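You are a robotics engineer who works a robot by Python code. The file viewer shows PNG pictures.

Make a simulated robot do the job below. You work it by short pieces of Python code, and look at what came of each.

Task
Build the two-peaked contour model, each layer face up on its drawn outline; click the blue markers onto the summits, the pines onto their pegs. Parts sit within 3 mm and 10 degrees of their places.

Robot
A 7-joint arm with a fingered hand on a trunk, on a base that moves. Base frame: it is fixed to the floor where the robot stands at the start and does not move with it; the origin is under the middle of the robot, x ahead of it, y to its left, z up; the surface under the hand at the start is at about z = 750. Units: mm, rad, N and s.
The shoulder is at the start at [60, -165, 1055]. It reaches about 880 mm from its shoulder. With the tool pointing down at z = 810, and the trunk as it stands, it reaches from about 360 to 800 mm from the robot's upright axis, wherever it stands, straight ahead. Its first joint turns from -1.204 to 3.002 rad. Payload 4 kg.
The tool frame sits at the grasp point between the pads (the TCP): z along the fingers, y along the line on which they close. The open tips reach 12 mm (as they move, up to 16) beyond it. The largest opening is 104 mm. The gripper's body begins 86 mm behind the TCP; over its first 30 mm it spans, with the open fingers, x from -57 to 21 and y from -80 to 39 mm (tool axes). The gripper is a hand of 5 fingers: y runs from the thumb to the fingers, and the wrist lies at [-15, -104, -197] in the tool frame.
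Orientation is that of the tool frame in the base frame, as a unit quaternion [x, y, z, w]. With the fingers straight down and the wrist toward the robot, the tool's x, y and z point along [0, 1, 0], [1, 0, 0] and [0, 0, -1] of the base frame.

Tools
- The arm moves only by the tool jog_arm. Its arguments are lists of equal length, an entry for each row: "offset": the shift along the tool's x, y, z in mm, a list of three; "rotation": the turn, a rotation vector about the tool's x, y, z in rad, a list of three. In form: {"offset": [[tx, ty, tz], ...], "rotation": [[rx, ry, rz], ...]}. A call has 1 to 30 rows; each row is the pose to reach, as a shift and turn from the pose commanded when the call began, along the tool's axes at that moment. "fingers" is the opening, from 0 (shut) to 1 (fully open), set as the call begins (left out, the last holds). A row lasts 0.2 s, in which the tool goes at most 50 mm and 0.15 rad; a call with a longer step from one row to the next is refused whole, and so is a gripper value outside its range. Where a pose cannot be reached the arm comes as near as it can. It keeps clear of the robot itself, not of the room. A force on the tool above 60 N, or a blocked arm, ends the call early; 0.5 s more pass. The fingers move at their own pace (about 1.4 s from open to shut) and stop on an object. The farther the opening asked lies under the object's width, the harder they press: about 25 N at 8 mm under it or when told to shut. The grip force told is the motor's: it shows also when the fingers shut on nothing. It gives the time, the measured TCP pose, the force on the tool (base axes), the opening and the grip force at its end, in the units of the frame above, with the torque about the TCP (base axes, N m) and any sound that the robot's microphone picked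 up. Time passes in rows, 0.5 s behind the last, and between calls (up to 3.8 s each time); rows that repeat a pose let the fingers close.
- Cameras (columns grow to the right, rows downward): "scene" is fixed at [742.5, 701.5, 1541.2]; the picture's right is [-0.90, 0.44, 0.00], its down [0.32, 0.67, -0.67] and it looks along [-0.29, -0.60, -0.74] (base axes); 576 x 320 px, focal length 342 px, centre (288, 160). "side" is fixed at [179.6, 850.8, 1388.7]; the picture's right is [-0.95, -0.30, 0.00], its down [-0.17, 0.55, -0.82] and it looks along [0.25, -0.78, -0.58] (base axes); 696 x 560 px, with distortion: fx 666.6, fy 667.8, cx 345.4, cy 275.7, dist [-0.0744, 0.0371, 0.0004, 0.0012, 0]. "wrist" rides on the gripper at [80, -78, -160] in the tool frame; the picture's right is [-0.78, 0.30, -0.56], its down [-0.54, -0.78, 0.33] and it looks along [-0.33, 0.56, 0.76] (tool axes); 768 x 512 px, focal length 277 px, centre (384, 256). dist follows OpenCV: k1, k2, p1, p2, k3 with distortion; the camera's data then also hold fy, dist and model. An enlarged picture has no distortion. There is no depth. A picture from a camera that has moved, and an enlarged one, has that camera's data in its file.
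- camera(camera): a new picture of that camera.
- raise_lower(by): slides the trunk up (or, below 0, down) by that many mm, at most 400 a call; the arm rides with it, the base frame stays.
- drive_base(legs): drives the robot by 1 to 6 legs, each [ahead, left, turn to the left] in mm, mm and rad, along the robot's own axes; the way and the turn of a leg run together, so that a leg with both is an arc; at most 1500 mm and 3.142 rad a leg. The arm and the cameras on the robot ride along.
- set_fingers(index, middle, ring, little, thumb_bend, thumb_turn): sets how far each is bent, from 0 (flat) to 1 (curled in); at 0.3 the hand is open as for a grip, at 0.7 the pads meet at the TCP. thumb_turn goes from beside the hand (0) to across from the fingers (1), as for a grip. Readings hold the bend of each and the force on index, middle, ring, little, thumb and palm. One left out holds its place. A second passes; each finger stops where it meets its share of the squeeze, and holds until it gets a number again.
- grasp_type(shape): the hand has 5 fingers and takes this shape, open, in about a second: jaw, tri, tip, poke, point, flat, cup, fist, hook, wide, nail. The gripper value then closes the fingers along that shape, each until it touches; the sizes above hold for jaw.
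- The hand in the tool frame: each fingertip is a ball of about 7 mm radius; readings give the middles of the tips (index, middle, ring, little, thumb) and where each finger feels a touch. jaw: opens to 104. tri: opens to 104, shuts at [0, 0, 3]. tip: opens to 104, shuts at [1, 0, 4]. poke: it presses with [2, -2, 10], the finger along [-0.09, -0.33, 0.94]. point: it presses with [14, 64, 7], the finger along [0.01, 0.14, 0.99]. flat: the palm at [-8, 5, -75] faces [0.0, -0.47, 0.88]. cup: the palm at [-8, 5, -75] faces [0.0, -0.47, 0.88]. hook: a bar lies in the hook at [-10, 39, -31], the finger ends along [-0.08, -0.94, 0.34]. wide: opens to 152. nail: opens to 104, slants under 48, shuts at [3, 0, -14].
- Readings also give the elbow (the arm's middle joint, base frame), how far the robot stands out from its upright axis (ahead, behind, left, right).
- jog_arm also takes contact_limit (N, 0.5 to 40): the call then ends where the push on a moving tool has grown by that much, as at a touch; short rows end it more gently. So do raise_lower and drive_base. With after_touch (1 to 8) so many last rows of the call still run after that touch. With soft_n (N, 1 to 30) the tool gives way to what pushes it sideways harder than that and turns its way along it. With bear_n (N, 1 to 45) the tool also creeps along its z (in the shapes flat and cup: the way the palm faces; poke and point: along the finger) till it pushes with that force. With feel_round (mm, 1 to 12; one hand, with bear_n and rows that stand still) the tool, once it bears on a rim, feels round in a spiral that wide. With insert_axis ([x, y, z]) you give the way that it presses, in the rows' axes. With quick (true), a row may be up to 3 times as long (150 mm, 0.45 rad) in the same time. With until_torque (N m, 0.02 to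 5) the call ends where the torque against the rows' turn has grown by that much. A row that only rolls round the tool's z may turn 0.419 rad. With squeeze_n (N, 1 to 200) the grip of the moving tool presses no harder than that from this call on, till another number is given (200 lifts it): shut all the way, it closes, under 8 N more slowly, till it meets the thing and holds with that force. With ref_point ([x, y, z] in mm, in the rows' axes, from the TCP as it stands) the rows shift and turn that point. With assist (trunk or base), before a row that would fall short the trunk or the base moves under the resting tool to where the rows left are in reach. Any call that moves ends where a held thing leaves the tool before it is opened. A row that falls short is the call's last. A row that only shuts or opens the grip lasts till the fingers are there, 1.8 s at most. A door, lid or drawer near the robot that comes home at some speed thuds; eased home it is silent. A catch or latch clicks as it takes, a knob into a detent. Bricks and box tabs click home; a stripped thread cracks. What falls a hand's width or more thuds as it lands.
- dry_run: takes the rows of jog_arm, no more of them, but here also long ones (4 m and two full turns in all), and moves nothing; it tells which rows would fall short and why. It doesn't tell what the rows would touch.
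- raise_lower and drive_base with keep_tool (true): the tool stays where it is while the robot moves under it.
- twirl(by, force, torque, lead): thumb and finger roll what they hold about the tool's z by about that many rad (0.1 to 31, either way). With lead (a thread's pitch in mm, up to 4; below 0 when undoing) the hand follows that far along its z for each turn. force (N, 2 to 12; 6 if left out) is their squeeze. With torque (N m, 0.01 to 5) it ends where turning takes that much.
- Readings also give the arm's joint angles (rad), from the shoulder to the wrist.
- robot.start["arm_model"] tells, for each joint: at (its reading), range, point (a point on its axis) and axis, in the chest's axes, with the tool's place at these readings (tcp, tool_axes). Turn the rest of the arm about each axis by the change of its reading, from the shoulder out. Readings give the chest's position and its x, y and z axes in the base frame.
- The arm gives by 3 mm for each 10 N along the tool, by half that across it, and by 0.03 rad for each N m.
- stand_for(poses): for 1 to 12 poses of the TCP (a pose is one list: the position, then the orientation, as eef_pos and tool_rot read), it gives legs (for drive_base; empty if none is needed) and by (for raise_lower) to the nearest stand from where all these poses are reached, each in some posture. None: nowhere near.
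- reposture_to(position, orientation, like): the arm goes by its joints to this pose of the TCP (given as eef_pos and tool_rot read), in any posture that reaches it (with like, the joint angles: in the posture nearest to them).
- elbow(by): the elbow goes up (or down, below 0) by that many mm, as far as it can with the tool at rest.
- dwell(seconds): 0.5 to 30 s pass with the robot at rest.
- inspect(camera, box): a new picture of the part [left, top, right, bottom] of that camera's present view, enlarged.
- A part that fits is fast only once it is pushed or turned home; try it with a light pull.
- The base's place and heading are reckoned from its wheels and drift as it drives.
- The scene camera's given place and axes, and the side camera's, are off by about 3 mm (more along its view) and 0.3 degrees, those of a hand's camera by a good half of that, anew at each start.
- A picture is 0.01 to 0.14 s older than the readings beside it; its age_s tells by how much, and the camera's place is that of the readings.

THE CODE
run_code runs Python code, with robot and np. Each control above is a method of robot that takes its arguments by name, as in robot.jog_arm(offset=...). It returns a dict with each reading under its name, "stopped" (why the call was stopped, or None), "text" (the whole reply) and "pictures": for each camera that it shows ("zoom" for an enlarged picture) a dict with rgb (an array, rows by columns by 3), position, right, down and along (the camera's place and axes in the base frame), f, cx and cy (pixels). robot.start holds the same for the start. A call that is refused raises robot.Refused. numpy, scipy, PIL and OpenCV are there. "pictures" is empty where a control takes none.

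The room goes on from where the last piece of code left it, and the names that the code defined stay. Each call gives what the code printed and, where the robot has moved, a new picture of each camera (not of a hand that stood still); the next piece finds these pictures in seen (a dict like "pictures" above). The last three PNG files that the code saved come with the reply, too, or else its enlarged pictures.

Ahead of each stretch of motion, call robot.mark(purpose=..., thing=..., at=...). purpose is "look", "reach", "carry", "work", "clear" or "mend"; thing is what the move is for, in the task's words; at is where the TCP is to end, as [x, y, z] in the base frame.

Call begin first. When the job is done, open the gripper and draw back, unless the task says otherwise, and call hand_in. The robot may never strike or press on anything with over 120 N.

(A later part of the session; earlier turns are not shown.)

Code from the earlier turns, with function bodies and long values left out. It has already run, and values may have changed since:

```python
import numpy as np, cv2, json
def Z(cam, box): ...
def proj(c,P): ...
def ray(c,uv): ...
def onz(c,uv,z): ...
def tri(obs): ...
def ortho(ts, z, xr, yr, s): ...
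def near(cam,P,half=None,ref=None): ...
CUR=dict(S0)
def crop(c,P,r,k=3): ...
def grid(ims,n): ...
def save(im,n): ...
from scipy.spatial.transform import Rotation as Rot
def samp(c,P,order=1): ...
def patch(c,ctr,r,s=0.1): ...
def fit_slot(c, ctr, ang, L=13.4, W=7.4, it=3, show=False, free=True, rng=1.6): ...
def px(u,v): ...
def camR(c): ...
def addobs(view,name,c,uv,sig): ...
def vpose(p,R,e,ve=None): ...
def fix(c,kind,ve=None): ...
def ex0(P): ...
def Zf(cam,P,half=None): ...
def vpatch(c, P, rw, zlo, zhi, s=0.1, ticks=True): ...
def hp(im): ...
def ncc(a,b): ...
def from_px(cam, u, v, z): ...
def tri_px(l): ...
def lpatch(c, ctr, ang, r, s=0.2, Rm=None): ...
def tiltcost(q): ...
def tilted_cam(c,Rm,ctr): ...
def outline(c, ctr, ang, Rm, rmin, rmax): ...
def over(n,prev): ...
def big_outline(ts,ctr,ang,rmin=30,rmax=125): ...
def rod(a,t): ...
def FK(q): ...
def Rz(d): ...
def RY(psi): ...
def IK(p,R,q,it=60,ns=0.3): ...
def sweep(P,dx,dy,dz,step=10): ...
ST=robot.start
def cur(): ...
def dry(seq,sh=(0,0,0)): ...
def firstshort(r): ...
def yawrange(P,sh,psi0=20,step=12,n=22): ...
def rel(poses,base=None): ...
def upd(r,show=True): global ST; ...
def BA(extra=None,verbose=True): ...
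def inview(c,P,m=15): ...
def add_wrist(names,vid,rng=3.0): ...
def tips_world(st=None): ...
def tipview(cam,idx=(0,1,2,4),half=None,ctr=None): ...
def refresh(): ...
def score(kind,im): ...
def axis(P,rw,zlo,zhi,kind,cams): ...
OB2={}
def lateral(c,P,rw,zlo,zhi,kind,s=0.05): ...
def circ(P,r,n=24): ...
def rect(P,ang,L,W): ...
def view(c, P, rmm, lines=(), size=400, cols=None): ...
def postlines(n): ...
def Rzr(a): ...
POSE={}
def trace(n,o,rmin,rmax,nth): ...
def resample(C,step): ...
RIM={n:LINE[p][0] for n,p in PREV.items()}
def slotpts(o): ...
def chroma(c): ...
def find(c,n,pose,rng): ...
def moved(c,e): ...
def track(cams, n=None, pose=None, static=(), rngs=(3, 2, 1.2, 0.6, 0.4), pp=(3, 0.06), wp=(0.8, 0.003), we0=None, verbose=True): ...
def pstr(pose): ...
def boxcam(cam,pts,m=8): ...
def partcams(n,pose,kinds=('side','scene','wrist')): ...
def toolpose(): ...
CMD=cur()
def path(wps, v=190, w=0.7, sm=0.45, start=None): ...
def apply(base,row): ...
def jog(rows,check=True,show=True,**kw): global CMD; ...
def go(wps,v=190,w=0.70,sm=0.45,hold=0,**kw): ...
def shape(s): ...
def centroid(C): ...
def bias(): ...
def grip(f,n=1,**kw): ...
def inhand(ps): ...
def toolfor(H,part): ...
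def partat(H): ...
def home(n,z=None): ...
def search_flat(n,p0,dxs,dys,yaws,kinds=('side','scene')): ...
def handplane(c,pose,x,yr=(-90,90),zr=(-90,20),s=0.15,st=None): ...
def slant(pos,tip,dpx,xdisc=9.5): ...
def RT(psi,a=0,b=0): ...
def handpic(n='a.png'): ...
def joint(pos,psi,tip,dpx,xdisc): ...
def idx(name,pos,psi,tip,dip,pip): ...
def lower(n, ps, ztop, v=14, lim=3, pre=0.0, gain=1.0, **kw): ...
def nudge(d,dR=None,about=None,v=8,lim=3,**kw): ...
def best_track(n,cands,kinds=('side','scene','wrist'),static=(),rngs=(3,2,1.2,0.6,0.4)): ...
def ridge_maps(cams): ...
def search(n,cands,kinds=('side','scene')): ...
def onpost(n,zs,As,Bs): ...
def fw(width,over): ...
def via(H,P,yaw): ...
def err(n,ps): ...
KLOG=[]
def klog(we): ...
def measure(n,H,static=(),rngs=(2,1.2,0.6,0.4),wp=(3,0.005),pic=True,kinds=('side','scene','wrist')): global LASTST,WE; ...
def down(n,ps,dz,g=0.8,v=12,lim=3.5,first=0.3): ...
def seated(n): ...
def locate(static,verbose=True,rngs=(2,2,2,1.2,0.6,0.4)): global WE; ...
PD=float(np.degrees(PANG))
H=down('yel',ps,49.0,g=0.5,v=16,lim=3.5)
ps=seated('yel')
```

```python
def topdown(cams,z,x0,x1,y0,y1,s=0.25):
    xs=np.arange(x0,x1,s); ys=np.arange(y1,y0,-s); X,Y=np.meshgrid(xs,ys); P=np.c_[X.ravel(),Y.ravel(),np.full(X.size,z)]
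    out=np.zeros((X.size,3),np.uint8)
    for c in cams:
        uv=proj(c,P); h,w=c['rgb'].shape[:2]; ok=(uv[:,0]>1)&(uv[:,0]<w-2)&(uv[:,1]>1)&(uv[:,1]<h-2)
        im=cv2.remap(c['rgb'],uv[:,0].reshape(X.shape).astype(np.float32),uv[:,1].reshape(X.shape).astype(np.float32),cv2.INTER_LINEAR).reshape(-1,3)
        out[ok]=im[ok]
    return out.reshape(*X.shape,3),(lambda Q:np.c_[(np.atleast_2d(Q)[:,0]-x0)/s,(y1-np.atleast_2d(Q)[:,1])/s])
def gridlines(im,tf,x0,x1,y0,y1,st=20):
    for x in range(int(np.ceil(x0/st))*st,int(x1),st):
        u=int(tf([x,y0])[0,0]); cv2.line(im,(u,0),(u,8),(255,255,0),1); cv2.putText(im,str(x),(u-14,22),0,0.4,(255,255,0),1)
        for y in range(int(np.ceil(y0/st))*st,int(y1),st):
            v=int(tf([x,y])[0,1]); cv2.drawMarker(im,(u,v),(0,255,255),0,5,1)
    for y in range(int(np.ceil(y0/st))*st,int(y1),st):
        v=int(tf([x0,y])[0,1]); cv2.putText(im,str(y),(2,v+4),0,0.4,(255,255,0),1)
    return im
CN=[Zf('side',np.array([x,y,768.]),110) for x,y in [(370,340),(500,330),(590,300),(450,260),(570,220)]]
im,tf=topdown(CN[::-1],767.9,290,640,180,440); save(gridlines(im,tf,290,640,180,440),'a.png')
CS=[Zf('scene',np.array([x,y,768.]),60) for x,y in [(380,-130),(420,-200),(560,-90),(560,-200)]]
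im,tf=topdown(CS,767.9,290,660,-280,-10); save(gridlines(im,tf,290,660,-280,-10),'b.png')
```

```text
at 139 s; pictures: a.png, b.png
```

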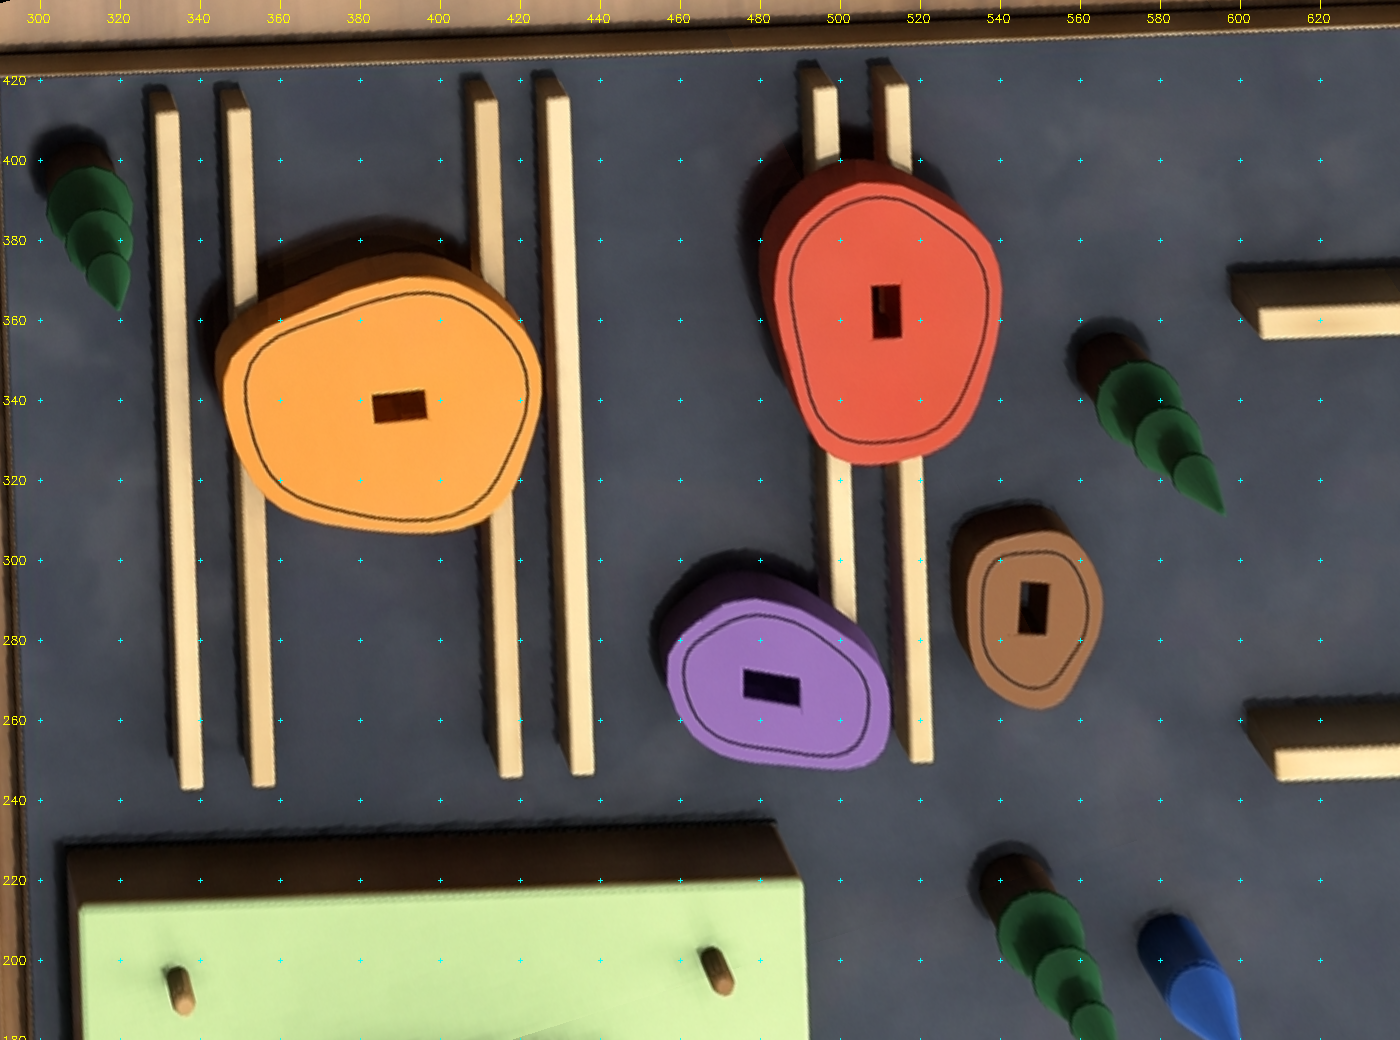

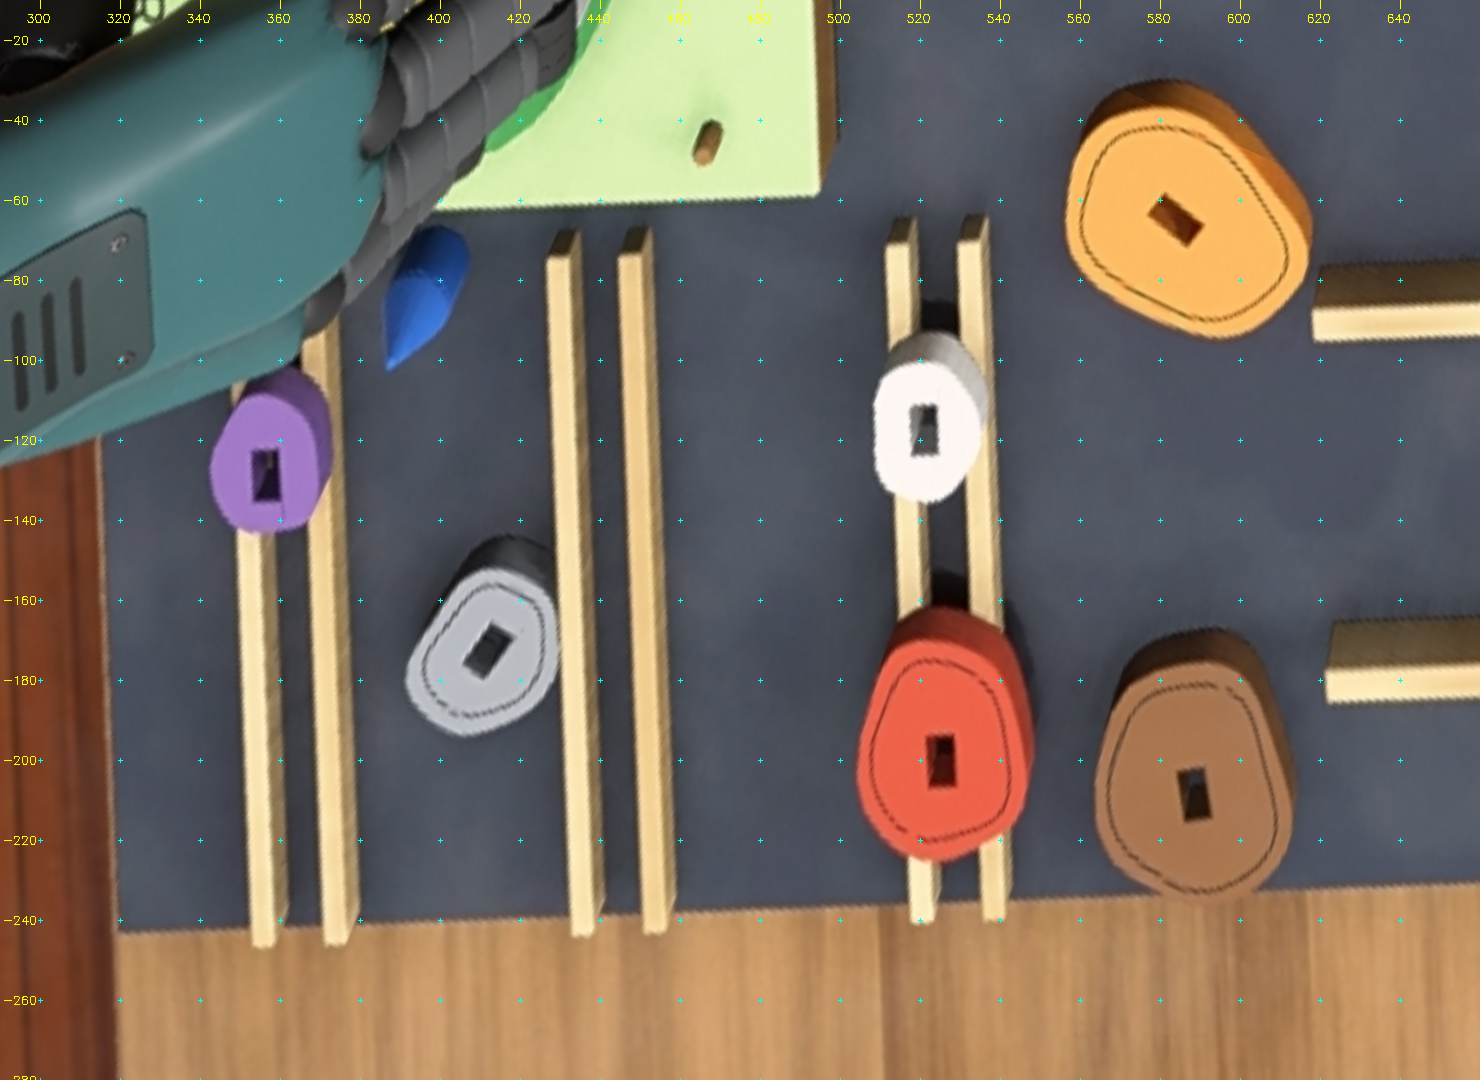

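```python
RAILS=[((331.8,412),(338,242.5)),((349.8,412.5),(355.8,243.3)),((411.5,415),(417.8,245.8)),((429.5,415.5),(435.5,246.3)),((496.3,418.3),(502.5,248.8)),((514.3,418.8),(520.5,249.5)),
 ((350,-77),(356,-246.8)),((368,-76.4),(374,-246.3)),((429.5,-75),(435.5,-243.8)),((447.5,-74.3),(453.5,-243.3)),((514.3,-71.8),(520.3,-240.8)),((532.3,-71.3),(538.3,-240))]
BIGR=[((603,362.5),(740,367)),((607,252.5),(740,257)),((619,-87.5),(740,-83)),((622,-177.5),(740,-173))]
DONE={'green','teal','yel'}
def obstacles(skip=()):
    pts=[];lab=[]
    def add(P,l): pts.append(P); lab.extend([l]*len(P))
    for rails,hwid,zt in((RAILS,3,767.9),(BIGR,4,772)):
        for a,b in rails:
            a=np.array(a);b=np.array(b); L=np.linalg.norm(b-a); d=(b-a)/L; nn=np.array([-d[1],d[0]])
            t=np.arange(0,L+.1,1.)[:,None]
            for s in(-hwid,0,hwid):
                for z in(zt,zt-4): add(np.c_[a+t*d+s*nn,np.full(len(t),z)],'rail')
    for m in RIM:
        if m in skip or m in DONE: continue
        p,R=POSE[m]
        for z in(0,-4,-8):
            for k in((1,0.7,0.4) if z==0 else (1,)): add(p+np.c_[RIM[m]*k,np.full(len(RIM[m]),z)]@R.T,m)
    t=np.linspace(0,2*np.pi,30)
    for m,P in OB2.items():
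        if m in skip or m in DONE: continue
        prof={'pine':[(9,762),(11,772),(9,780),(8.3,783),(5.3,793.5),(1,803)],'mk':[(8.3,762),(8.3,771),(4,779),(1,786)]}.get(m[:-1])
        if prof:
            for r_,z in prof: add(np.c_[P[0]+r_*np.cos(t),P[1]+r_*np.sin(t),np.full(30,z)],m)
    p,R=POSE['board']; e=np.linspace(-1,1,200)
    for z in(0,-8):
        for Q in(np.c_[e*135,0*e+90],np.c_[e*135,0*e-90],np.c_[0*e+135,e*90],np.c_[0*e-135,e*90]): add(p+np.c_[Q,np.full(200,z)]@R.T,'board')
    return np.vstack(pts),np.array(lab)
from scipy.spatial import cKDTree
def dense(n):
    r=RIM[n]; r=np.vstack([r,r[:1]]); t=np.linspace(0,len(r)-1,1500); return np.c_[np.interp(t,np.arange(len(r)),r[:,0]),np.interp(t,np.arange(len(r)),r[:,1])]
def contacts(n,phi,s,D=None):
    # phi: heading of tool y in the part frame; s: tool x of the part's origin
    D=dense(n) if D is None else D; a=np.radians(phi); ey=np.array([np.cos(a),np.sin(a)]); ex=np.array([-np.sin(a),np.cos(a)])
    X=D@ex+s; Y=D@ey; out=[]
    for x0,sg in((6,1),(-11,1),(0,-1),(-28,1)):
        k=np.abs(X-x0)<6.95
        if not k.any(): out.append(None); continue
        yc=sg*Y[k]+np.sqrt(49-(X[k]-x0)**2); j=np.argmax(yc); c=np.array([x0,sg*yc[j]]); q=np.array([X[k][j],Y[k][j]]); out.append((c,q,(q-c)/7))
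    return out
def mureq(C):
    best=9
    for ratio in(0.35,0.5,0.65):
        A=np.zeros((3,4)); b=np.zeros(3)
        for k,(c,q,nn) in enumerate(C[:3]):
            t=np.array([-nn[1],nn[0]]); wn=np.r_[nn,q[0]*nn[1]-q[1]*nn[0]]; wt=np.r_[t,q[0]*t[1]-q[1]*t[0]]
            N=(ratio,1-ratio,1)[k]; A[:,k]=wt*N
            if k<2: b-=wn*N
            else: A[:,3]=wn
        x0=np.linalg.lstsq(A,b,rcond=None)[0]; nv=np.linalg.svd(A)[2][-1]; ts=np.linspace(-1,1,201)[:,None]
        best=min(best,np.abs((x0+ts*nv)[:,:3]).max(1).min())
    return best
def handballs(h):
    # ball centres in the tool frame with the half distance h between the tips' middles
    B=[]
    for x,z,sg,dy in((6,4,1,0),(-11,3.6,1,0),(-28,0.3,1,1),(-42,-12,1,-3),(0,3,-1,1)):
        for up,out in((0,0),(8,3),(16,6),(28,10)): B.append((x,sg*(h+dy+out),z-up))
    return np.array(B,float)
def cands(n,step=2):
    D=dense(n); out=[]
    for phi in range(0,360,step):
        for s in np.arange(-10,6,1.):
            C=contacts(n,phi,s,D)
            if any(c is None for c in C[:3]): continue
            dy=C[0][0][1]-C[1][0][1]
            if abs(dy)>1.0: continue
            yf=(C[0][0][1]+C[1][0][1])/2; yt=C[2][0][1]; mu=mureq(C)
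            if mu<0.16: out.append(dict(phi=phi,s=s,dy=dy,mu=mu,w=yf-yt-14,yc=(yf+yt)/2+0.9,nt=np.degrees(np.arcsin(C[2][2][0])),ni=np.degrees(np.arcsin(C[0][2][0])),nm=np.degrees(np.arcsin(C[1][2][0]))))
    return out
def yawof(R): return np.degrees(np.arctan2(R[1,0],R[0,0]))
def grasp_pose(n,g,zc=3.6,pose=None,a=-0.7,b=0):
    # zc: depth of the index/middle ball centres under the part's top face
    p,R=pose or POSE[n]; Rt=R@RT(g['phi'],a,b); return p-zc*R[:,2]-Rt@np.array([g['s'],-g['yc'],3.7]),Rt
def clearance(n,g,zc,extra,obs=None):
    O,lab,T=obs; P,Rt=grasp_pose(n,g,zc); best=(99,'')
    for e in(0,extra/2,extra):
        B=P+handballs(g['w']/2+7+e/2)@Rt.T; d,j=T.query(B); k=np.argmin(d)
        if d[k]-7<best[0]: best=(round(d[k]-7,1),lab[j[k]])
    return best
SM=['orL','orS','redS','redL','brS','brL','puL','puS','gray','white']
CAND={}
for k,n in enumerate(SM):
    O,lab=obstacles(SM[:k+1]); obs=(O,lab,cKDTree(O)); G=cands(n); y0=yawof(POSE[n][1]); onrail=POSE[n][0][2]>774
    for g in G: g['cl']=clearance(n,g,3.3 if onrail else -0.5,12,obs)
    CAND[n]=G; print(n,'yaw',round(y0,1)); last=None; groups={}
    for g in G:
        key=g['phi']//10; sc=g['mu']+0.05*abs(g['dy'])+0.004*abs(g['s']+2)
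        if key not in groups or sc<groups[key][0]: groups[key]=(sc,g)
    for sc,g in groups.values():
        if g['cl'][0]>0.5: print('   phi',g['phi'],'pick',round((g['phi']+y0+120)%360-120),'place',round((g['phi']+PD+90)%360-90),'s',g['s'],'w %.1f mu %.2f dy %.1f normals %.0f %.0f %.0f'%(g['w'],g['mu'],g['dy'],g['ni'],g['nm'],g['nt']),g['cl'])
```

```text
orL yaw 5.8
   phi 86 pick 92 place 178 s 2.0 w 61.9 mu 0.02 dy 0.0 normals -7 14 -1 (np.float64(1.6), np.str_('rail'))
   phi 90 pick 96 place 182 s 2.0 w 62.2 mu 0.05 dy 0.2 normals -8 14 -5 (np.float64(1.6), np.str_('rail'))
   phi 100 pick 106 place 192 s 0.0 w 62.6 mu 0.05 dy 0.4 normals -9 9 -7 (np.float64(3.7), np.str_('rail'))
   phi 258 pick -96 place -10 s -5.0 w 63.0 mu 0.05 dy -0.8 normals -6 3 -3 (np.float64(2.0), np.str_('rail'))
   phi 262 pick -92 place -6 s -4.0 w 62.6 mu 0.02 dy 0.1 normals -4 4 1 (np.float64(2.7), np.str_('rail'))
orS yaw -39.2
   phi 78 pick 39 place 170 s 0.0 w 48.7 mu 0.12 dy -0.3 normals -6 -3 5 (np.float64(5.9), np.str_('rail'))
   phi 84 pick 45 place 176 s -3.0 w 48.3 mu 0.02 dy 0.5 normals -6 11 -1 (np.float64(9.4), np.str_('rail'))
   phi 96 pick 57 place 188 s -7.0 w 48.0 mu 0.02 dy 0.5 normals -13 13 -5 (np.float64(14.2), np.str_('white'))
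   phi 102 pick 63 place 194 s -7.0 w 48.0 mu 0.01 dy 0.6 normals -16 15 -5 (np.float64(16.9), np.str_('white'))
   phi 112 pick 73 place 204 s -7.0 w 48.6 mu 0.09 dy 0.4 normals -17 19 -9 (np.float64(22.3), np.str_('white'))
   phi 168 pick 129 place 260 s -2.0 w 61.8 mu 0.09 dy 0.6 normals -17 22 -7 (np.float64(5.6), np.str_('rail'))
   phi 246 pick 207 place -22 s 0.0 w 49.3 mu 0.14 dy -0.4 normals -18 19 7 (np.float64(1.6), np.str_('rail'))
   phi 256 pick 217 place -12 s 1.0 w 48.1 mu 0.07 dy -0.3 normals -20 21 1 (np.float64(0.8), np.str_('rail'))
redS yaw 92.1
   phi 104 pick 196 place 196 s -6.0 w 40.2 mu 0.03 dy 0.0 normals -16 18 -7 (np.float64(1.9), np.str_('brL'))
   phi 112 pick 204 place 204 s -5.0 w 40.6 mu 0.03 dy 0.6 normals -19 19 -7 (np.float64(4.7), np.str_('rail'))
redL yaw 91.9
   phi 68 pick 160 place 160 s 1.0 w 56.4 mu 0.08 dy -0.6 normals -22 19 1 (np.float64(7.6), np.str_('rail'))
   phi 78 pick 170 place 170 s 3.0 w 55.3 mu 0.03 dy 0.3 normals -12 18 1 (np.float64(12.4), np.str_('rail'))
   phi 88 pick 180 place 180 s 2.0 w 55.0 mu 0.02 dy -0.1 normals -10 14 -1 (np.float64(16.1), np.str_('rail'))
   phi 94 pick 186 place 186 s 2.0 w 55.2 mu 0.02 dy 0.1 normals -9 10 -3 (np.float64(15.9), np.str_('rail'))
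   phi 100 pick 192 place 192 s 0.0 w 55.3 mu 0.06 dy 0.5 normals -3 11 -7 (np.float64(14.6), np.str_('rail'))
   phi 258 pick -10 place -10 s -4.0 w 56.1 mu 0.05 dy -0.5 normals -7 7 1 (np.float64(9.5), np.str_('pine1'))
   phi 268 pick 0 place 0 s -6.0 w 55.2 mu 0.02 dy 0.1 normals -8 10 -2 (np.float64(5.7), np.str_('pine1'))
   phi 278 pick 10 place 10 s -6.0 w 54.8 mu 0.02 dy 0.4 normals -13 16 -2 (np.float64(6.0), np.str_('pine1'))
   phi 286 pick 18 place 18 s -6.0 w 54.8 mu 0.02 dy -0.1 normals -21 16 -5 (np.float64(3.7), np.str_('pine1'))
   phi 290 pick 22 place 22 s -5.0 w 54.9 mu 0.03 dy 0.1 normals -17 16 -6 (np.float64(3.2), np.str_('pine1'))
brS yaw -93.7
   phi 24 pick -70 place 116 s 2.0 w 41.1 mu 0.03 dy 0.2 normals -27 29 -5 (np.float64(1.5), np.str_('rail'))
   phi 30 pick -64 place 122 s 3.0 w 40.8 mu 0.04 dy -0.5 normals -32 32 -3 (np.float64(3.1), np.str_('rail'))
   phi 164 pick 70 place 256 s -2.0 w 40.8 mu 0.12 dy -0.1 normals -24 26 -11 (np.float64(3.5), np.str_('rail'))
   phi 176 pick 82 place 268 s -1.0 w 42.2 mu 0.08 dy -0.5 normals -20 23 -9 (np.float64(5.2), np.str_('pine1'))
brL yaw -81.0
   phi 8 pick -73 place 100 s -3.0 w 58.6 mu 0.02 dy -0.1 normals -18 20 -2 (np.float64(20.4), np.str_('rail'))
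   phi 12 pick -69 place 104 s -2.0 w 58.7 mu 0.02 dy 0.1 normals -16 18 -1 (np.float64(22.8), np.str_('rail'))
   phi 20 pick -61 place 112 s -2.0 w 58.4 mu 0.07 dy -0.3 normals -18 19 2 (np.float64(22.7), np.str_('rail'))
   phi 58 pick -23 place 150 s 1.0 w 50.4 mu 0.16 dy -0.3 normals -21 18 7 (np.float64(6.2), np.str_('rail'))
   phi 62 pick -19 place 154 s 2.0 w 49.7 mu 0.11 dy -0.1 normals -15 22 6 (np.float64(5.2), np.str_('rail'))
   phi 76 pick -5 place 168 s 4.0 w 48.2 mu 0.06 dy 0.2 normals -16 21 2 (np.float64(3.5), np.str_('rail'))
   phi 86 pick 5 place 178 s 3.0 w 47.7 mu 0.02 dy -0.4 normals -9 13 0 (np.float64(3.6), np.str_('rail'))
   phi 90 pick 9 place 182 s 3.0 w 47.6 mu 0.01 dy 0.0 normals -6 11 -3 (np.float64(3.8), np.str_('rail'))
   phi 100 pick 19 place 192 s 0.0 w 47.8 mu 0.06 dy 0.8 normals 2 9 -0 (np.float64(2.0), np.str_('rail'))
   phi 176 pick 95 place 268 s 1.0 w 59.4 mu 0.03 dy 0.3 normals -9 15 -3 (np.float64(4.4), np.str_('rail'))
   phi 180 pick 99 place -88 s 0.0 w 59.5 mu 0.01 dy -0.1 normals -12 16 -2 (np.float64(7.6), np.str_('rail'))
   phi 196 pick 115 place -72 s 0.0 w 58.6 mu 0.07 dy -0.1 normals -22 15 -0 (np.float64(15.0), np.str_('rail'))
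   phi 202 pick 121 place -66 s 1.0 w 57.8 mu 0.11 dy -0.1 normals -19 16 4 (np.float64(15.7), np.str_('rail'))
   phi 214 pick 133 place -54 s 3.0 w 56.0 mu 0.12 dy -0.6 normals -20 21 5 (np.float64(11.1), np.str_('rail'))
   phi 258 pick 177 place -10 s -4.0 w 48.6 mu 0.08 dy -0.4 normals -8 5 3 (np.float64(2.8), np.str_('rail'))
   phi 268 pick 187 place 0 s -3.0 w 47.5 mu 0.06 dy 0.7 normals -9 11 3 (np.float64(1.6), np.str_('rail'))
   phi 270 pick 189 place 2 s -5.0 w 47.4 mu 0.03 dy 0.1 normals -11 11 -4 (np.float64(1.1), np.str_('rail'))
   phi 348 pick -93 place 80 s -6.0 w 58.8 mu 0.03 dy 0.0 normals -19 18 -4 (np.float64(12.1), np.str_('rail'))
   phi 354 pick -87 place 86 s -5.0 w 59.1 mu 0.01 dy -0.0 normals -23 19 -3 (np.float64(13.4), np.str_('rail'))
puL yaw -180.0
   phi 88 pick -92 place 180 s 2.0 w 40.2 mu 0.03 dy -0.3 normals -9 16 2 (np.float64(4.2), np.str_('rail'))
   phi 90 pick -90 place 182 s 2.0 w 40.2 mu 0.01 dy 0.0 normals -6 11 -2 (np.float64(5.1), np.str_('rail'))
   phi 140 pick -40 place 232 s -8.0 w 45.3 mu 0.12 dy 0.2 normals -26 28 -11 (np.float64(3.0), np.str_('rail'))
   phi 152 pick -28 place 244 s -5.0 w 47.0 mu 0.15 dy 0.1 normals -21 27 -13 (np.float64(3.8), np.str_('rail'))
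   phi 212 pick 32 place -56 s 3.0 w 47.8 mu 0.11 dy -0.0 normals -21 24 5 (np.float64(3.5), np.str_('rail'))
   phi 256 pick 76 place -12 s -2.0 w 41.0 mu 0.09 dy -0.2 normals -13 15 4 (np.float64(2.0), np.str_('rail'))
   phi 268 pick 88 place 0 s -3.0 w 39.9 mu 0.09 dy -0.2 normals -15 17 3 (np.float64(4.2), np.str_('rail'))
   phi 278 pick 98 place 10 s -3.0 w 39.1 mu 0.05 dy -0.0 normals -21 19 -3 (np.float64(6.1), np.str_('rail'))
   phi 282 pick 102 place 14 s -3.0 w 39.1 mu 0.02 dy -0.1 normals -19 17 -7 (np.float64(5.5), np.str_('rail'))
puS yaw 92.4
   phi 78 pick 170 place 170 s -2.0 w 25.9 mu 0.15 dy -0.8 normals -25 21 3 (np.float64(0.9), np.str_('rail'))
   phi 86 pick 178 place 178 s -1.0 w 25.2 mu 0.11 dy 0.3 normals -17 23 5 (np.float64(2.1), np.str_('rail'))
   phi 96 pick 188 place 188 s -2.0 w 24.9 mu 0.04 dy 0.2 normals -19 21 -6 (np.float64(1.5), np.str_('rail'))
   phi 268 pick 0 place 0 s -1.0 w 25.8 mu 0.03 dy 0.1 normals -12 18 1 (np.float64(2.2), np.str_('rail'))
   phi 270 pick 2 place 2 s -2.0 w 25.8 mu 0.03 dy -0.1 normals -7 14 -1 (np.float64(2.3), np.str_('rail'))
gray yaw 54.1
white yaw 92.0
   phi 78 pick 170 place 170 s 3.0 w 25.3 mu 0.08 dy 0.5 normals -11 29 5 (np.float64(0.8), np.str_('rail'))
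   phi 88 pick 180 place 180 s 0.0 w 25.7 mu 0.00 dy 0.3 normals -5 8 -0 (np.float64(1.9), np.str_('rail'))
   phi 90 pick 182 place 182 s -2.0 w 25.7 mu 0.04 dy 0.2 normals -7 7 -1 (np.float64(1.8), np.str_('rail'))
at 139 s; pictures: none, as the robot has not moved
```

```python
A_=OB2['postA'][:2]; B_=OB2['postB'][:2]
def dr(seq):
    r=dry(seq); k,why=firstshort(r); return 'ok' if k is None else (k,why,r['text'][:0])
print('orL -92',dr([((405,90,880),2),((387,345,820),-92),((387,345,776),-92),((387,345,880),-92),((*A_,880),-6),((*A_,810),-6)]))
print('orL 92',dr([((405,90,880),2),((387,345,820),92),((387,345,776),92),((387,345,880),92),((*A_,880),178),((*A_,810),178),((*A_,880),178),((584,-64,800),57),((584,-64,772),57),((*B_,870),188),((*B_,810),188),((*B_,870),188),((527,-190,800),200),((527,-190,776),200),((*B_,870),200),((507,368,800),186),((507,368,776),186)]))
print('brS -64',dr([((405,90,880),2),((548,288,820),-64),((548,288,772),-64),((548,288,880),-64),((*B_,880),122),((*B_,826),122)]))
print('brS 70',dr([((405,90,880),2),((548,288,820),70),((548,288,772),70),((548,288,880),70),((*B_,880),256),((*B_,826),256)]))
for a in(-70,-80,-90,-100,-110): print('gray',a,dr([((405,90,880),2),((412,-172,820),a),((412,-172,772),a),((412,-172,880),a),((*A_,880),a+38),((*A_,840),a+38)]))
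n='gray'; O,lab=obstacles(SM[:9]); obs=(O,lab,cKDTree(O))
for g in CAND[n]:
    if g['cl'][0]>-4 and g['mu']<0.15: print({k:(round(float(v),2) if k!='cl' else v) for k,v in g.items()},round((g['phi']+54+120)%360-120))
```

```text
orL -92 (3, 'joint 6, 7 at its end ', '')
orL 92 (17, 'joint 7 at its end ', '')
brS -64 ok
brS 70 (7, 'joint 7 at its end ', '')
gray -70 ok
gray -80 ok
gray -90 ok
gray -100 ok
gray -110 ok
{'phi': 48.0, 's': 2.0, 'dy': 0.96, 'mu': 0.13, 'w': 36.0, 'yc': 0.38, 'nt': 5.77, 'ni': -23.78, 'nm': 29.53, 'cl': (np.float64(-2.7), np.str_('rail'))} 102
{'phi': 50.0, 's': 1.0, 'dy': -0.21, 'mu': 0.12, 'w': 35.96, 'yc': 0.3, 'nt': 2.89, 'ni': -26.48, 'nm': 23.01, 'cl': (np.float64(-2.7), np.str_('rail'))} 104
{'phi': 56.0, 's': 2.0, 'dy': 0.02, 'mu': 0.15, 'w': 35.2, 'yc': 0.23, 'nt': 4.85, 'ni': -25.2, 'nm': 24.76, 'cl': (np.float64(-2.7), np.str_('rail'))} 110
{'phi': 192.0, 's': 0.0, 'dy': 0.8, 'mu': 0.1, 'w': 40.76, 'yc': 0.97, 'nt': 2.77, 'ni': -18.9, 'nm': 22.65, 'cl': (np.float64(-3.4), np.str_('rail'))} -114
{'phi': 194.0, 's': -1.0, 'dy': -0.29, 'mu': 0.13, 'w': 40.54, 'yc': 0.88, 'nt': 1.08, 'ni': -30.9, 'nm': 17.56, 'cl': (np.float64(-3.3), np.str_('rail'))} -112
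{'phi': 194.0, 's': 0.0, 'dy': 0.61, 'mu': 0.04, 'w': 40.67, 'yc': 0.92, 'nt': -3.29, 'ni': -25.47, 'nm': 22.4, 'cl': (np.float64(-2.7), np.str_('rail'))} -112
{'phi': 196.0, 's': -1.0, 'dy': -0.56, 'mu': 0.04, 'w': 40.39, 'yc': 0.81, 'nt': -4.97, 'ni': -28.45, 'nm': 20.38, 'cl': (np.float64(-2.7), np.str_('rail'))} -110
{'phi': 196.0, 's': 0.0, 'dy': 0.35, 'mu': 0.12, 'w': 40.53, 'yc': 0.82, 'nt': 0.43, 'ni': -29.23, 'nm': 19.23, 'cl': (np.float64(-2.7), np.str_('rail'))} -110
{'phi': 198.0, 's': -1.0, 'dy': -0.83, 'mu': 0.06, 'w': 40.3, 'yc': 0.72, 'nt': -1.94, 'ni': -29.1, 'nm': 22.4, 'cl': (np.float64(-2.7), np.str_('rail'))} -108
{'phi': 198.0, 's': 1.0, 'dy': 0.99, 'mu': 0.13, 'w': 40.36, 'yc': 0.8, 'nt': 1.88, 'ni': -26.84, 'nm': 21.03, 'cl': (np.float64(-2.7), np.str_('rail'))} -108
{'phi': 200.0, 's': 0.0, 'dy': -0.18, 'mu': 0.07, 'w': 40.21, 'yc': 0.7, 'nt': -0.5, 'ni': -26.46, 'nm': 24.85, 'cl': (np.float64(-2.7), np.str_('rail'))} -106
{'phi': 200.0, 's': 1.0, 'dy': 0.73, 'mu': 0.11, 'w': 40.21, 'yc': 0.73, 'nt': 2.81, 'ni': -24.21, 'nm': 24.65, 'cl': (np.float64(-2.7), np.str_('rail'))} -106
{'phi': 202.0, 's': 0.0, 'dy': -0.49, 'mu': 0.1, 'w': 40.1, 'yc': 0.65, 'nt': 0.42, 'ni': -27.03, 'nm': 22.93, 'cl': (np.float64(-2.6), np.str_('rail'))} -104
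{'phi': 202.0, 's': 1.0, 'dy': 0.47, 'mu': 0.14, 'w': 40.04, 'yc': 0.68, 'nt': 5.14, 'ni': -23.92, 'nm': 26.68, 'cl': (np.float64(-2.7), np.str_('rail'))} -104
{'phi': 204.0, 's': 0.0, 'dy': -0.8, 'mu': 0.14, 'w': 39.91, 'yc': 0.59, 'nt': 2.74, 'ni': -29.9, 'nm': 22.68, 'cl': (np.float64(-2.3), np.str_('rail'))} -102
{'phi': 204.0, 's': 1.0, 'dy': 0.16, 'mu': 0.1, 'w': 39.93, 'yc': 0.63, 'nt': 2.58, 'ni': -24.4, 'nm': 25.5, 'cl': (np.float64(-2.6), np.str_('rail'))} -102
{'phi': 206.0, 's': 1.0, 'dy': -0.14, 'mu': 0.14, 'w': 39.74, 'yc': 0.58, 'nt': 4.91, 'ni': -27.91, 'nm': 24.48, 'cl': (np.float64(-2.3), np.str_('rail'))} -100
{'phi': 206.0, 's': 2.0, 'dy': 0.82, 'mu': 0.11, 'w': 39.68, 'yc': 0.61, 'nt': 4.79, 'ni': -21.85, 'nm': 28.22, 'cl': (np.float64(-2.6), np.str_('rail'))} -100
{'phi': 208.0, 's': 1.0, 'dy': -0.37, 'mu': 0.09, 'w': 39.62, 'yc': 0.53, 'nt': 2.36, 'ni': -24.61, 'nm': 26.51, 'cl': (np.float64(-1.8), np.str_('rail'))} -98
{'phi': 210.0, 's': 1.0, 'dy': -0.68, 'mu': 0.12, 'w': 39.48, 'yc': 0.5, 'nt': 5.37, 'ni': -22.96, 'nm': 26.84, 'cl': (np.float64(-1.1), np.str_('rail'))} -96
{'phi': 214.0, 's': 2.0, 'dy': -0.27, 'mu': 0.14, 'w': 38.95, 'yc': 0.55, 'nt': 7.22, 'ni': -21.94, 'nm': 27.58, 'cl': (np.float64(-0.2), np.str_('rail'))} -92
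at 139 s; pictures: scene, wrist, side
```

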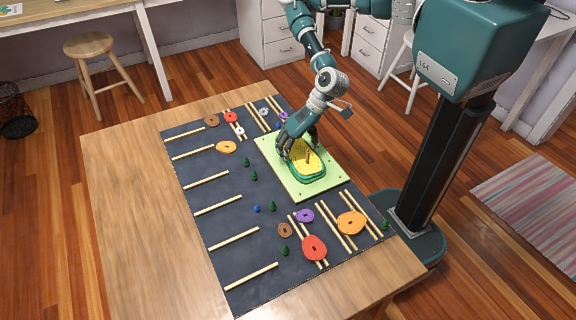

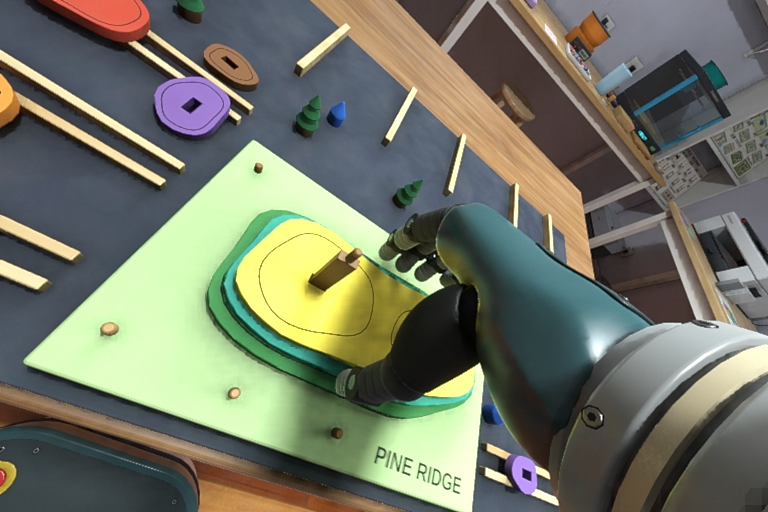

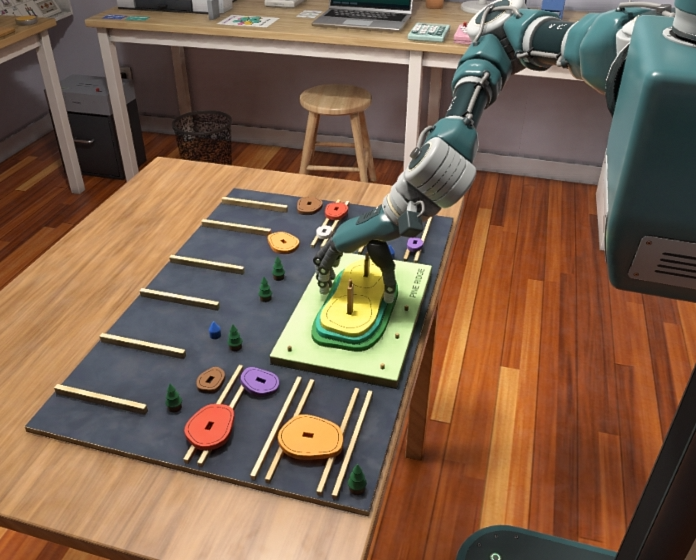

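```python
def psiof(R): return np.degrees(np.arctan2(R[1,1],R[0,1]))
def TEpred(P,R):
    X=np.array([np.r_[l['eef']/350,l['Rt'][:2,1]/1.1] for l in KLOG]); Y=np.array([l['we'][:3]+np.cross(l['we'][3:],l['eef']-l['p']) for l in KLOG])
    k=lambda a,b:9*np.exp(-0.5*((a[:,None]-b[None])**2).sum(-1)); x=np.r_[np.array(P)/350,R[:2,1]/1.1][None]
    return (k(x,X)@np.linalg.solve(k(X,X)+0.5*np.eye(len(X)),Y))[0]
def choose(n,lo,hi,wcl=0.01):
    G=[g for g in CAND[n] if lo<=g['phi']<=hi]; g=min(G,key=lambda g:g['mu']+0.06*abs(g['dy'])-wcl*min(g['cl'][0],4)+0.004*abs(g['nt'])); print(n,{k:(round(float(v),2) if k!='cl' else v) for k,v in g.items()}); return g
def turnpath(pts,psi0,psi1,R0_,R1_):
    # pts: (P,fraction of the turn[,speed]); blends the heading and the lean
    L0=RY(psi0).T@R0_; L1=RY(psi1).T@R1_; rv=Rot.from_matrix(L0.T@L1).as_rotvec(); out=[]
    for a in pts: out.append((np.array(a[0],float),RY(psi0+(psi1-psi0)*a[1])@L0@Rot.from_rotvec(rv*a[1]).as_matrix(),*a[2:]))
    return out
def unwrap(psi,ref): return (psi-ref+180)%360-180+ref
PSI=2.3
n='orL'; g=choose(n,96,102); Pg,Rg=grasp_pose(n,g,3.2); print(Pg,psiof(Rg),TEpred(Pg,Rg))
robot.mark(purpose='reach',thing='large orange layer',at=Pg.tolist())
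p=CMD[0]; hov=Pg-TEpred(Pg,Rg)+[0,0,28]
r=go(turnpath([(p+[0,2,50],0,150),([402,125,882],0.14),([394,240,870],0.6),(hov+[0,-8,22],0.96),(hov,1,100)],PSI,psiof(Rg),CMD[1],Rg),v=220,fingers=fw(g['w']+13,0)); PSI=psiof(Rg)
WE=np.r_[TEpred(*cur()),0,0,0]
T=locate(['orL','redL','puL'],rngs=(3,3,2,2,1.2,0.6,0.4)); print(T,r['fingertips'])
c=moved(fix(CUR['wrist'],'wrist'),WE)
save(view(c,POSE[n][0],70,[POSE[n][0]+np.c_[RIM[n],0*RIM[n][:,0]]@POSE[n][1].T],600),'a.png')
```

```text
orL {'phi': 96.0, 's': 2.0, 'dy': 0.66, 'mu': 0.03, 'w': 62.43, 'yc': 0.15, 'nt': -3.16, 'ni': -8.06, 'nm': 13.28, 'cl': (np.float64(1.7), np.str_('rail'))}
[388.82038596 345.61183393 776.43798399] 101.77124913690952 [-1.10866037  1.35701149  0.019659  ]
t 142.5 pos [391.4 345.1 803.5] psi 101.59 zax [-4.e-04  4.e-03 -1.e+00] F [0.1, -0.3, -0.6] w 75.6 gf 0.2 stop None {}
   meas-cmd [ 1.47  0.85 -0.92] [-0.008  -0.0021 -0.0031] ff [0.0, 0.1, 0.0, 0.1, 0.0, 0.0] q [ 1.58  0.24 -2.07  1.76  1.8  -0.47 -0.48]
   wrist/orL:326:0.06 wrist/redL:75:0.08 wrist/puL:155:0.04 | sd [3. 3. 3.] [3.44 3.44 3.44] | wrist err [0.45 4.58 0.43] [-0.0033  0.0038  0.002 ]
   TCP error by wrist camera [-0.36  4.17 -0.13] 556
[391.0446429  349.27142458 803.3735643 ] [[6.5, 43.4, 3.6], [-11.4, 44.5, 4.2], [-27.6, 45.0, 0.1], [-41.8, 46.5, -14.2], [0.5, -44.8, 2.4]]
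at 142 s; pictures: scene, wrist, side, a.png
```

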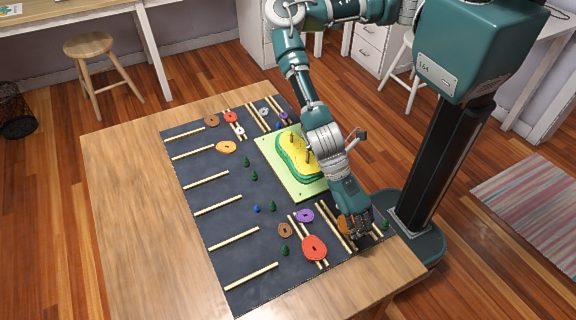

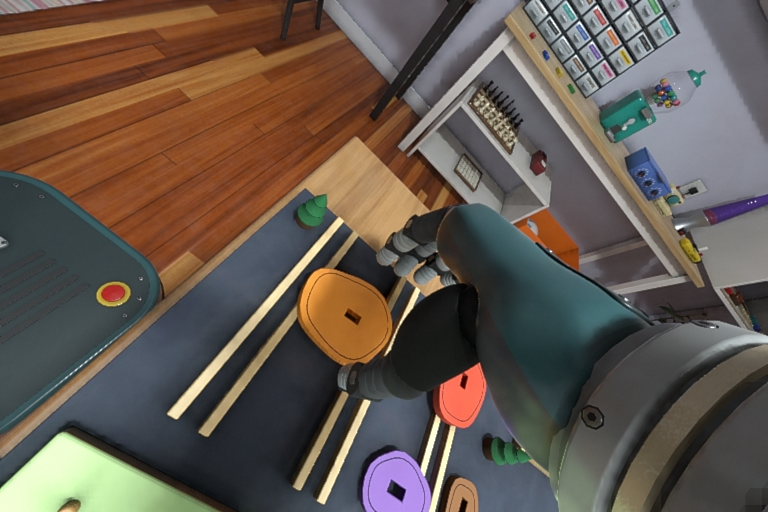

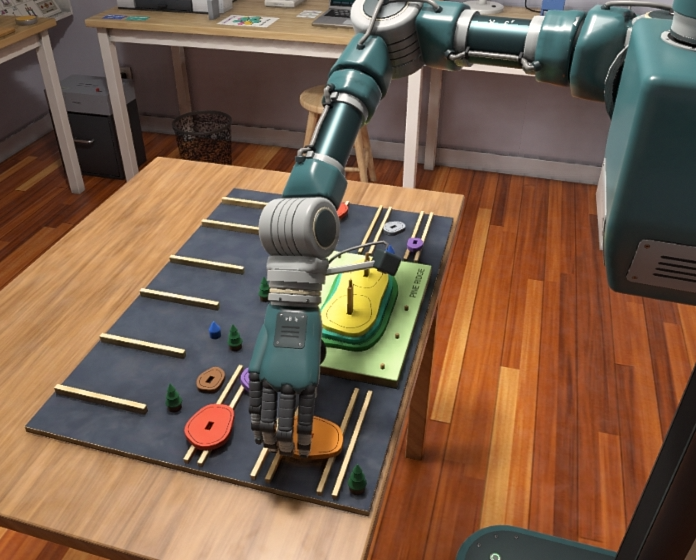

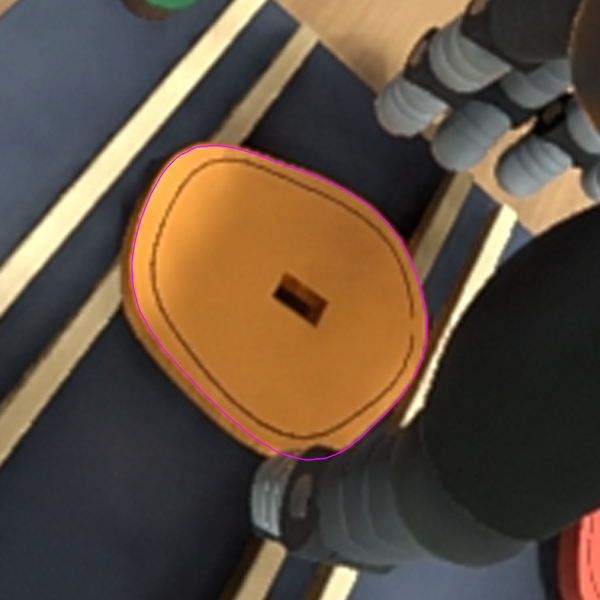

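```python
def descend(T,Pg,Rg,v=24,lim=3):
    d=Pg-T; p=CMD[0]
    r=go([(p+d*[1,1,0.45],Rg,v),(p+d,Rg,v)],sm=0.35,contact_limit=lim); return r
def rimrep(n,ps):
    TW=tips_world()+ (lambda c:WE[:3]+np.cross(WE[3:],np.array(ST['eef_pos'])-c['position']))(CUR['wrist'])
    L=(TW-ps[0])@ps[1]; D=dense(n); ins=[cv2.pointPolygonTest(D.astype(np.float32),(float(a),float(b)),True) for a,b in L[:,:2]]
    print('   tips in part frame',np.round(L,1).tolist(),'gap',np.round(-np.array(ins)-7,1))
r=descend(T,Pg,Rg)
T=locate(['orL','redL','puL']); print('left',Pg-T); rimrep(n,POSE[n])
if not r['stopped'] and np.abs(Pg-T).max()<1.8:
    grip(fw(g['w'],5),2)
    H=inhand(POSE[n]); H=(H[0],H[1]); ps=measure(n,H,static=['redL','puL'],rngs=(3,2,1.2,0.6,0.4)); rimrep(n,ps)
```

```text
t 144.3 pos [388.1 340.8 776.4] psi 102.17 zax [-6.e-04  6.e-03 -1.e+00] F [-0.5, -0.5, 0.1] w 75.6 gf 0.1 stop None {}
   meas-cmd [ 0.4   0.2  -1.08] [-0.006  -0.0019  0.007 ] ff [0.0, 0.0, 0.0, 0.0, 0.0, 0.0] q [ 1.51  0.24 -2.09  1.72  1.76 -0.45 -0.51]
   wrist/orL:244:0.06 wrist/redL:52:0.07 wrist/puL:141:0.05 | sd [3. 3. 3.] [3.44 3.44 3.44] | wrist err [-0.78  3.77  0.05] [-0.0018  0.0011  0.0018]
   TCP error by wrist camera [-1.12  3.59 -0.19] 437
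left [1.84377568 1.22077134 0.22915667]
   tips in part frame [[-11.3, 41.7, -3.1], [6.4, 44.8, -3.7], [22.4, 47.1, 0.5], [36.4, 50.1, 14.8], [4.5, -45.3, -2.4]] gap [ 5.2  6.2 11.7 20.8  6.8]
at 144 s; pictures: scene, wrist, side, 1060_zoom.png, 1061_zoom.png, 1062_zoom.png
```

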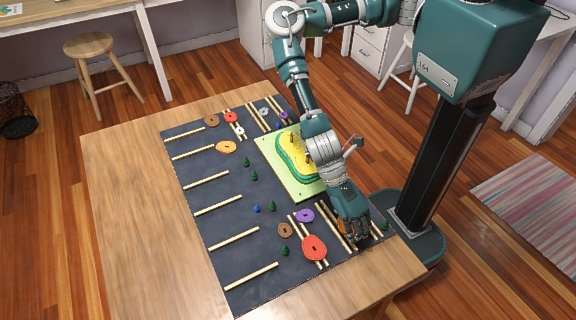

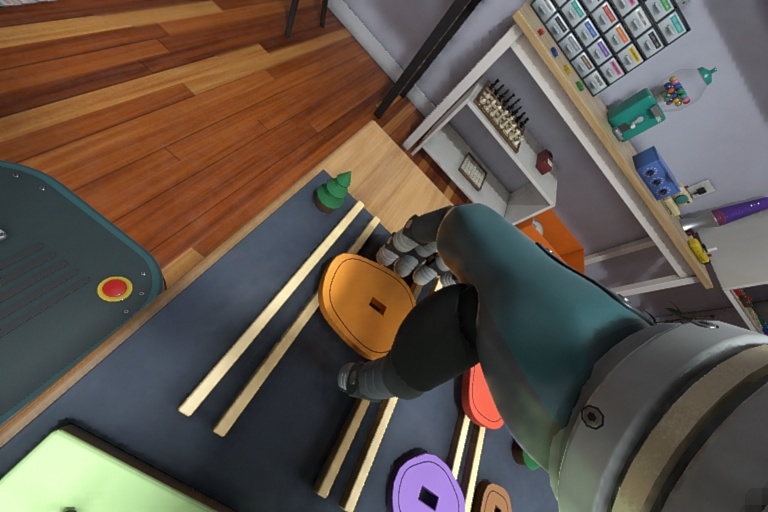

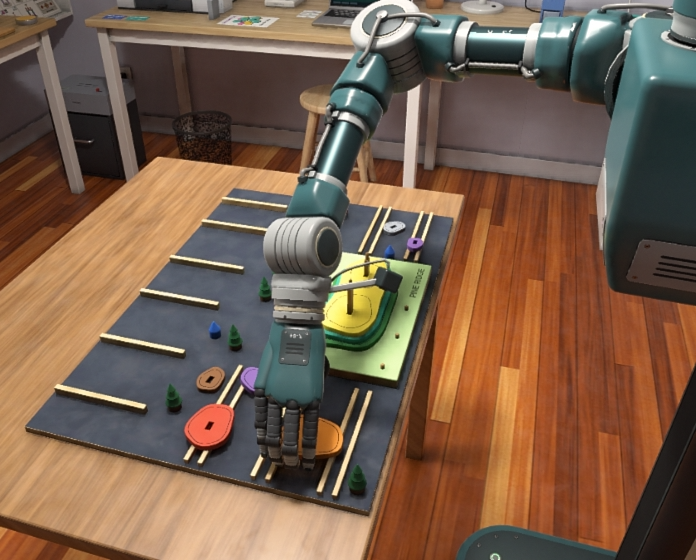

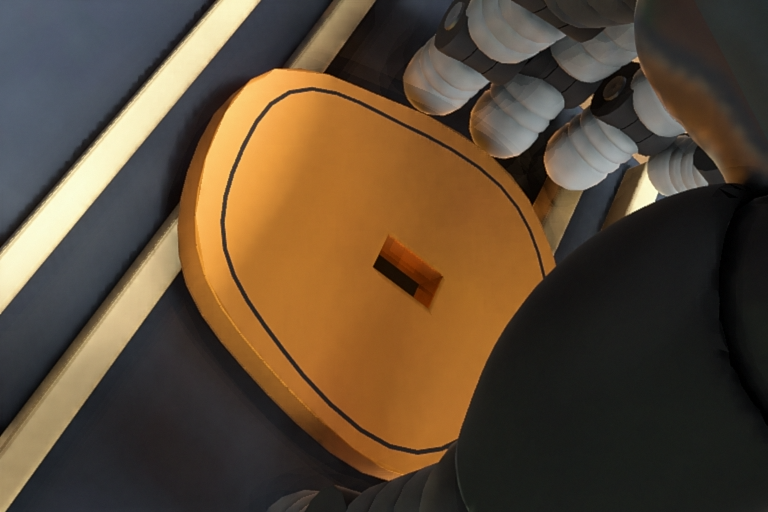

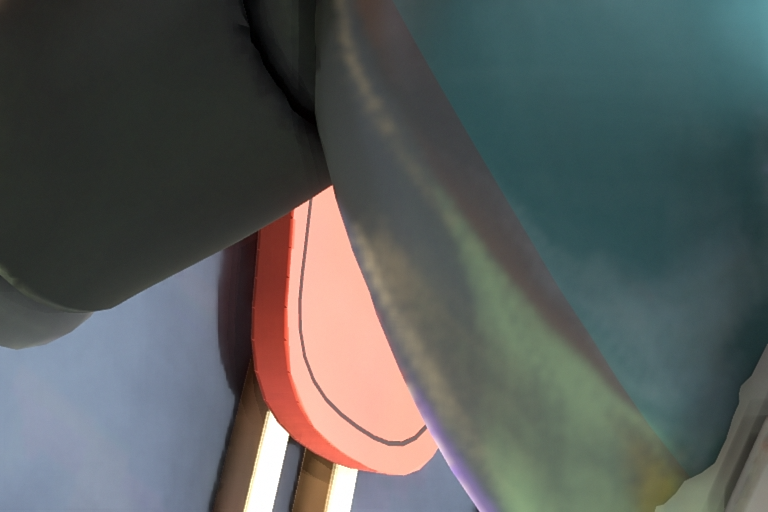

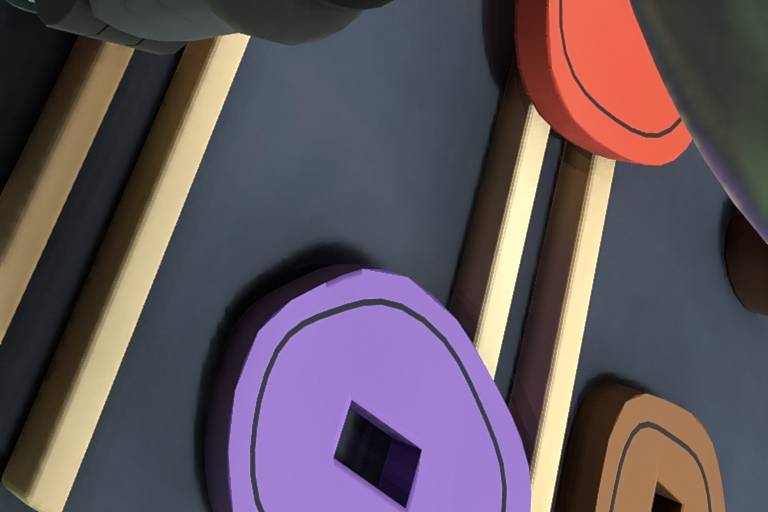

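```python
def close(n,g,static,over=5,rngs=(3,2,1.2,0.6,0.4),**kw):
    grip(fw(g['w'],over),2,**kw)
    ps=measure(n,inhand(POSE[n]),static=static,rngs=rngs); rimrep(n,ps); return ps
ps=close(n,g,['redL','puL'])
```

```text
t 145.9 pos [388.  341.  776.5] psi 101.93 zax [-8.e-04  8.e-03 -1.e+00] F [0.2, 0.1, -0.8] w 56.8 gf 3.5 stop None {}
   meas-cmd [ 0.3   0.4  -0.98] [-0.004  -0.0017  0.0028] ff [3.1, 2.5, 0.2, 0.1, 5.5, 0.1] q [ 1.51  0.24 -2.09  1.73  1.76 -0.45 -0.51]
   tips [[6.4, 35.8, 4.7], [-10.7, 37.0, 3.8], [-28.1, 30.6, -0.3], [-42.7, 31.5, -11.3], [-0.1, -36.0, 2.6]]
   side/orL:121:0.05 scene/orL:59:0.05 wrist/orL:204:0.05 wrist/redL:56:0.05 wrist/puL:141:0.05 | sd [0.02 0.03 0.04] [0.04 0.04 0.07] | wrist err [-0.71  3.48 -0.28] [-0.001   0.0004  0.0027]
orL p [387.85 343.23 776.15] yaw 6.32 normal [0.0078 0.0035] | off [-12.97 213.26] rot deg [ -0.5    0.21 -85.72] | vs predicted [ 0.97 -1.87  0.21]
   tips in part frame [[-10.6, 36.4, -4.5], [6.3, 39.2, -3.4], [24.2, 34.5, 0.8], [38.6, 36.7, 11.9], [2.9, -34.5, -3.0]] gap [-0.2  0.7  1.3 11.6 -3.9]
at 146 s; pictures: scene, wrist, side, a.png
```

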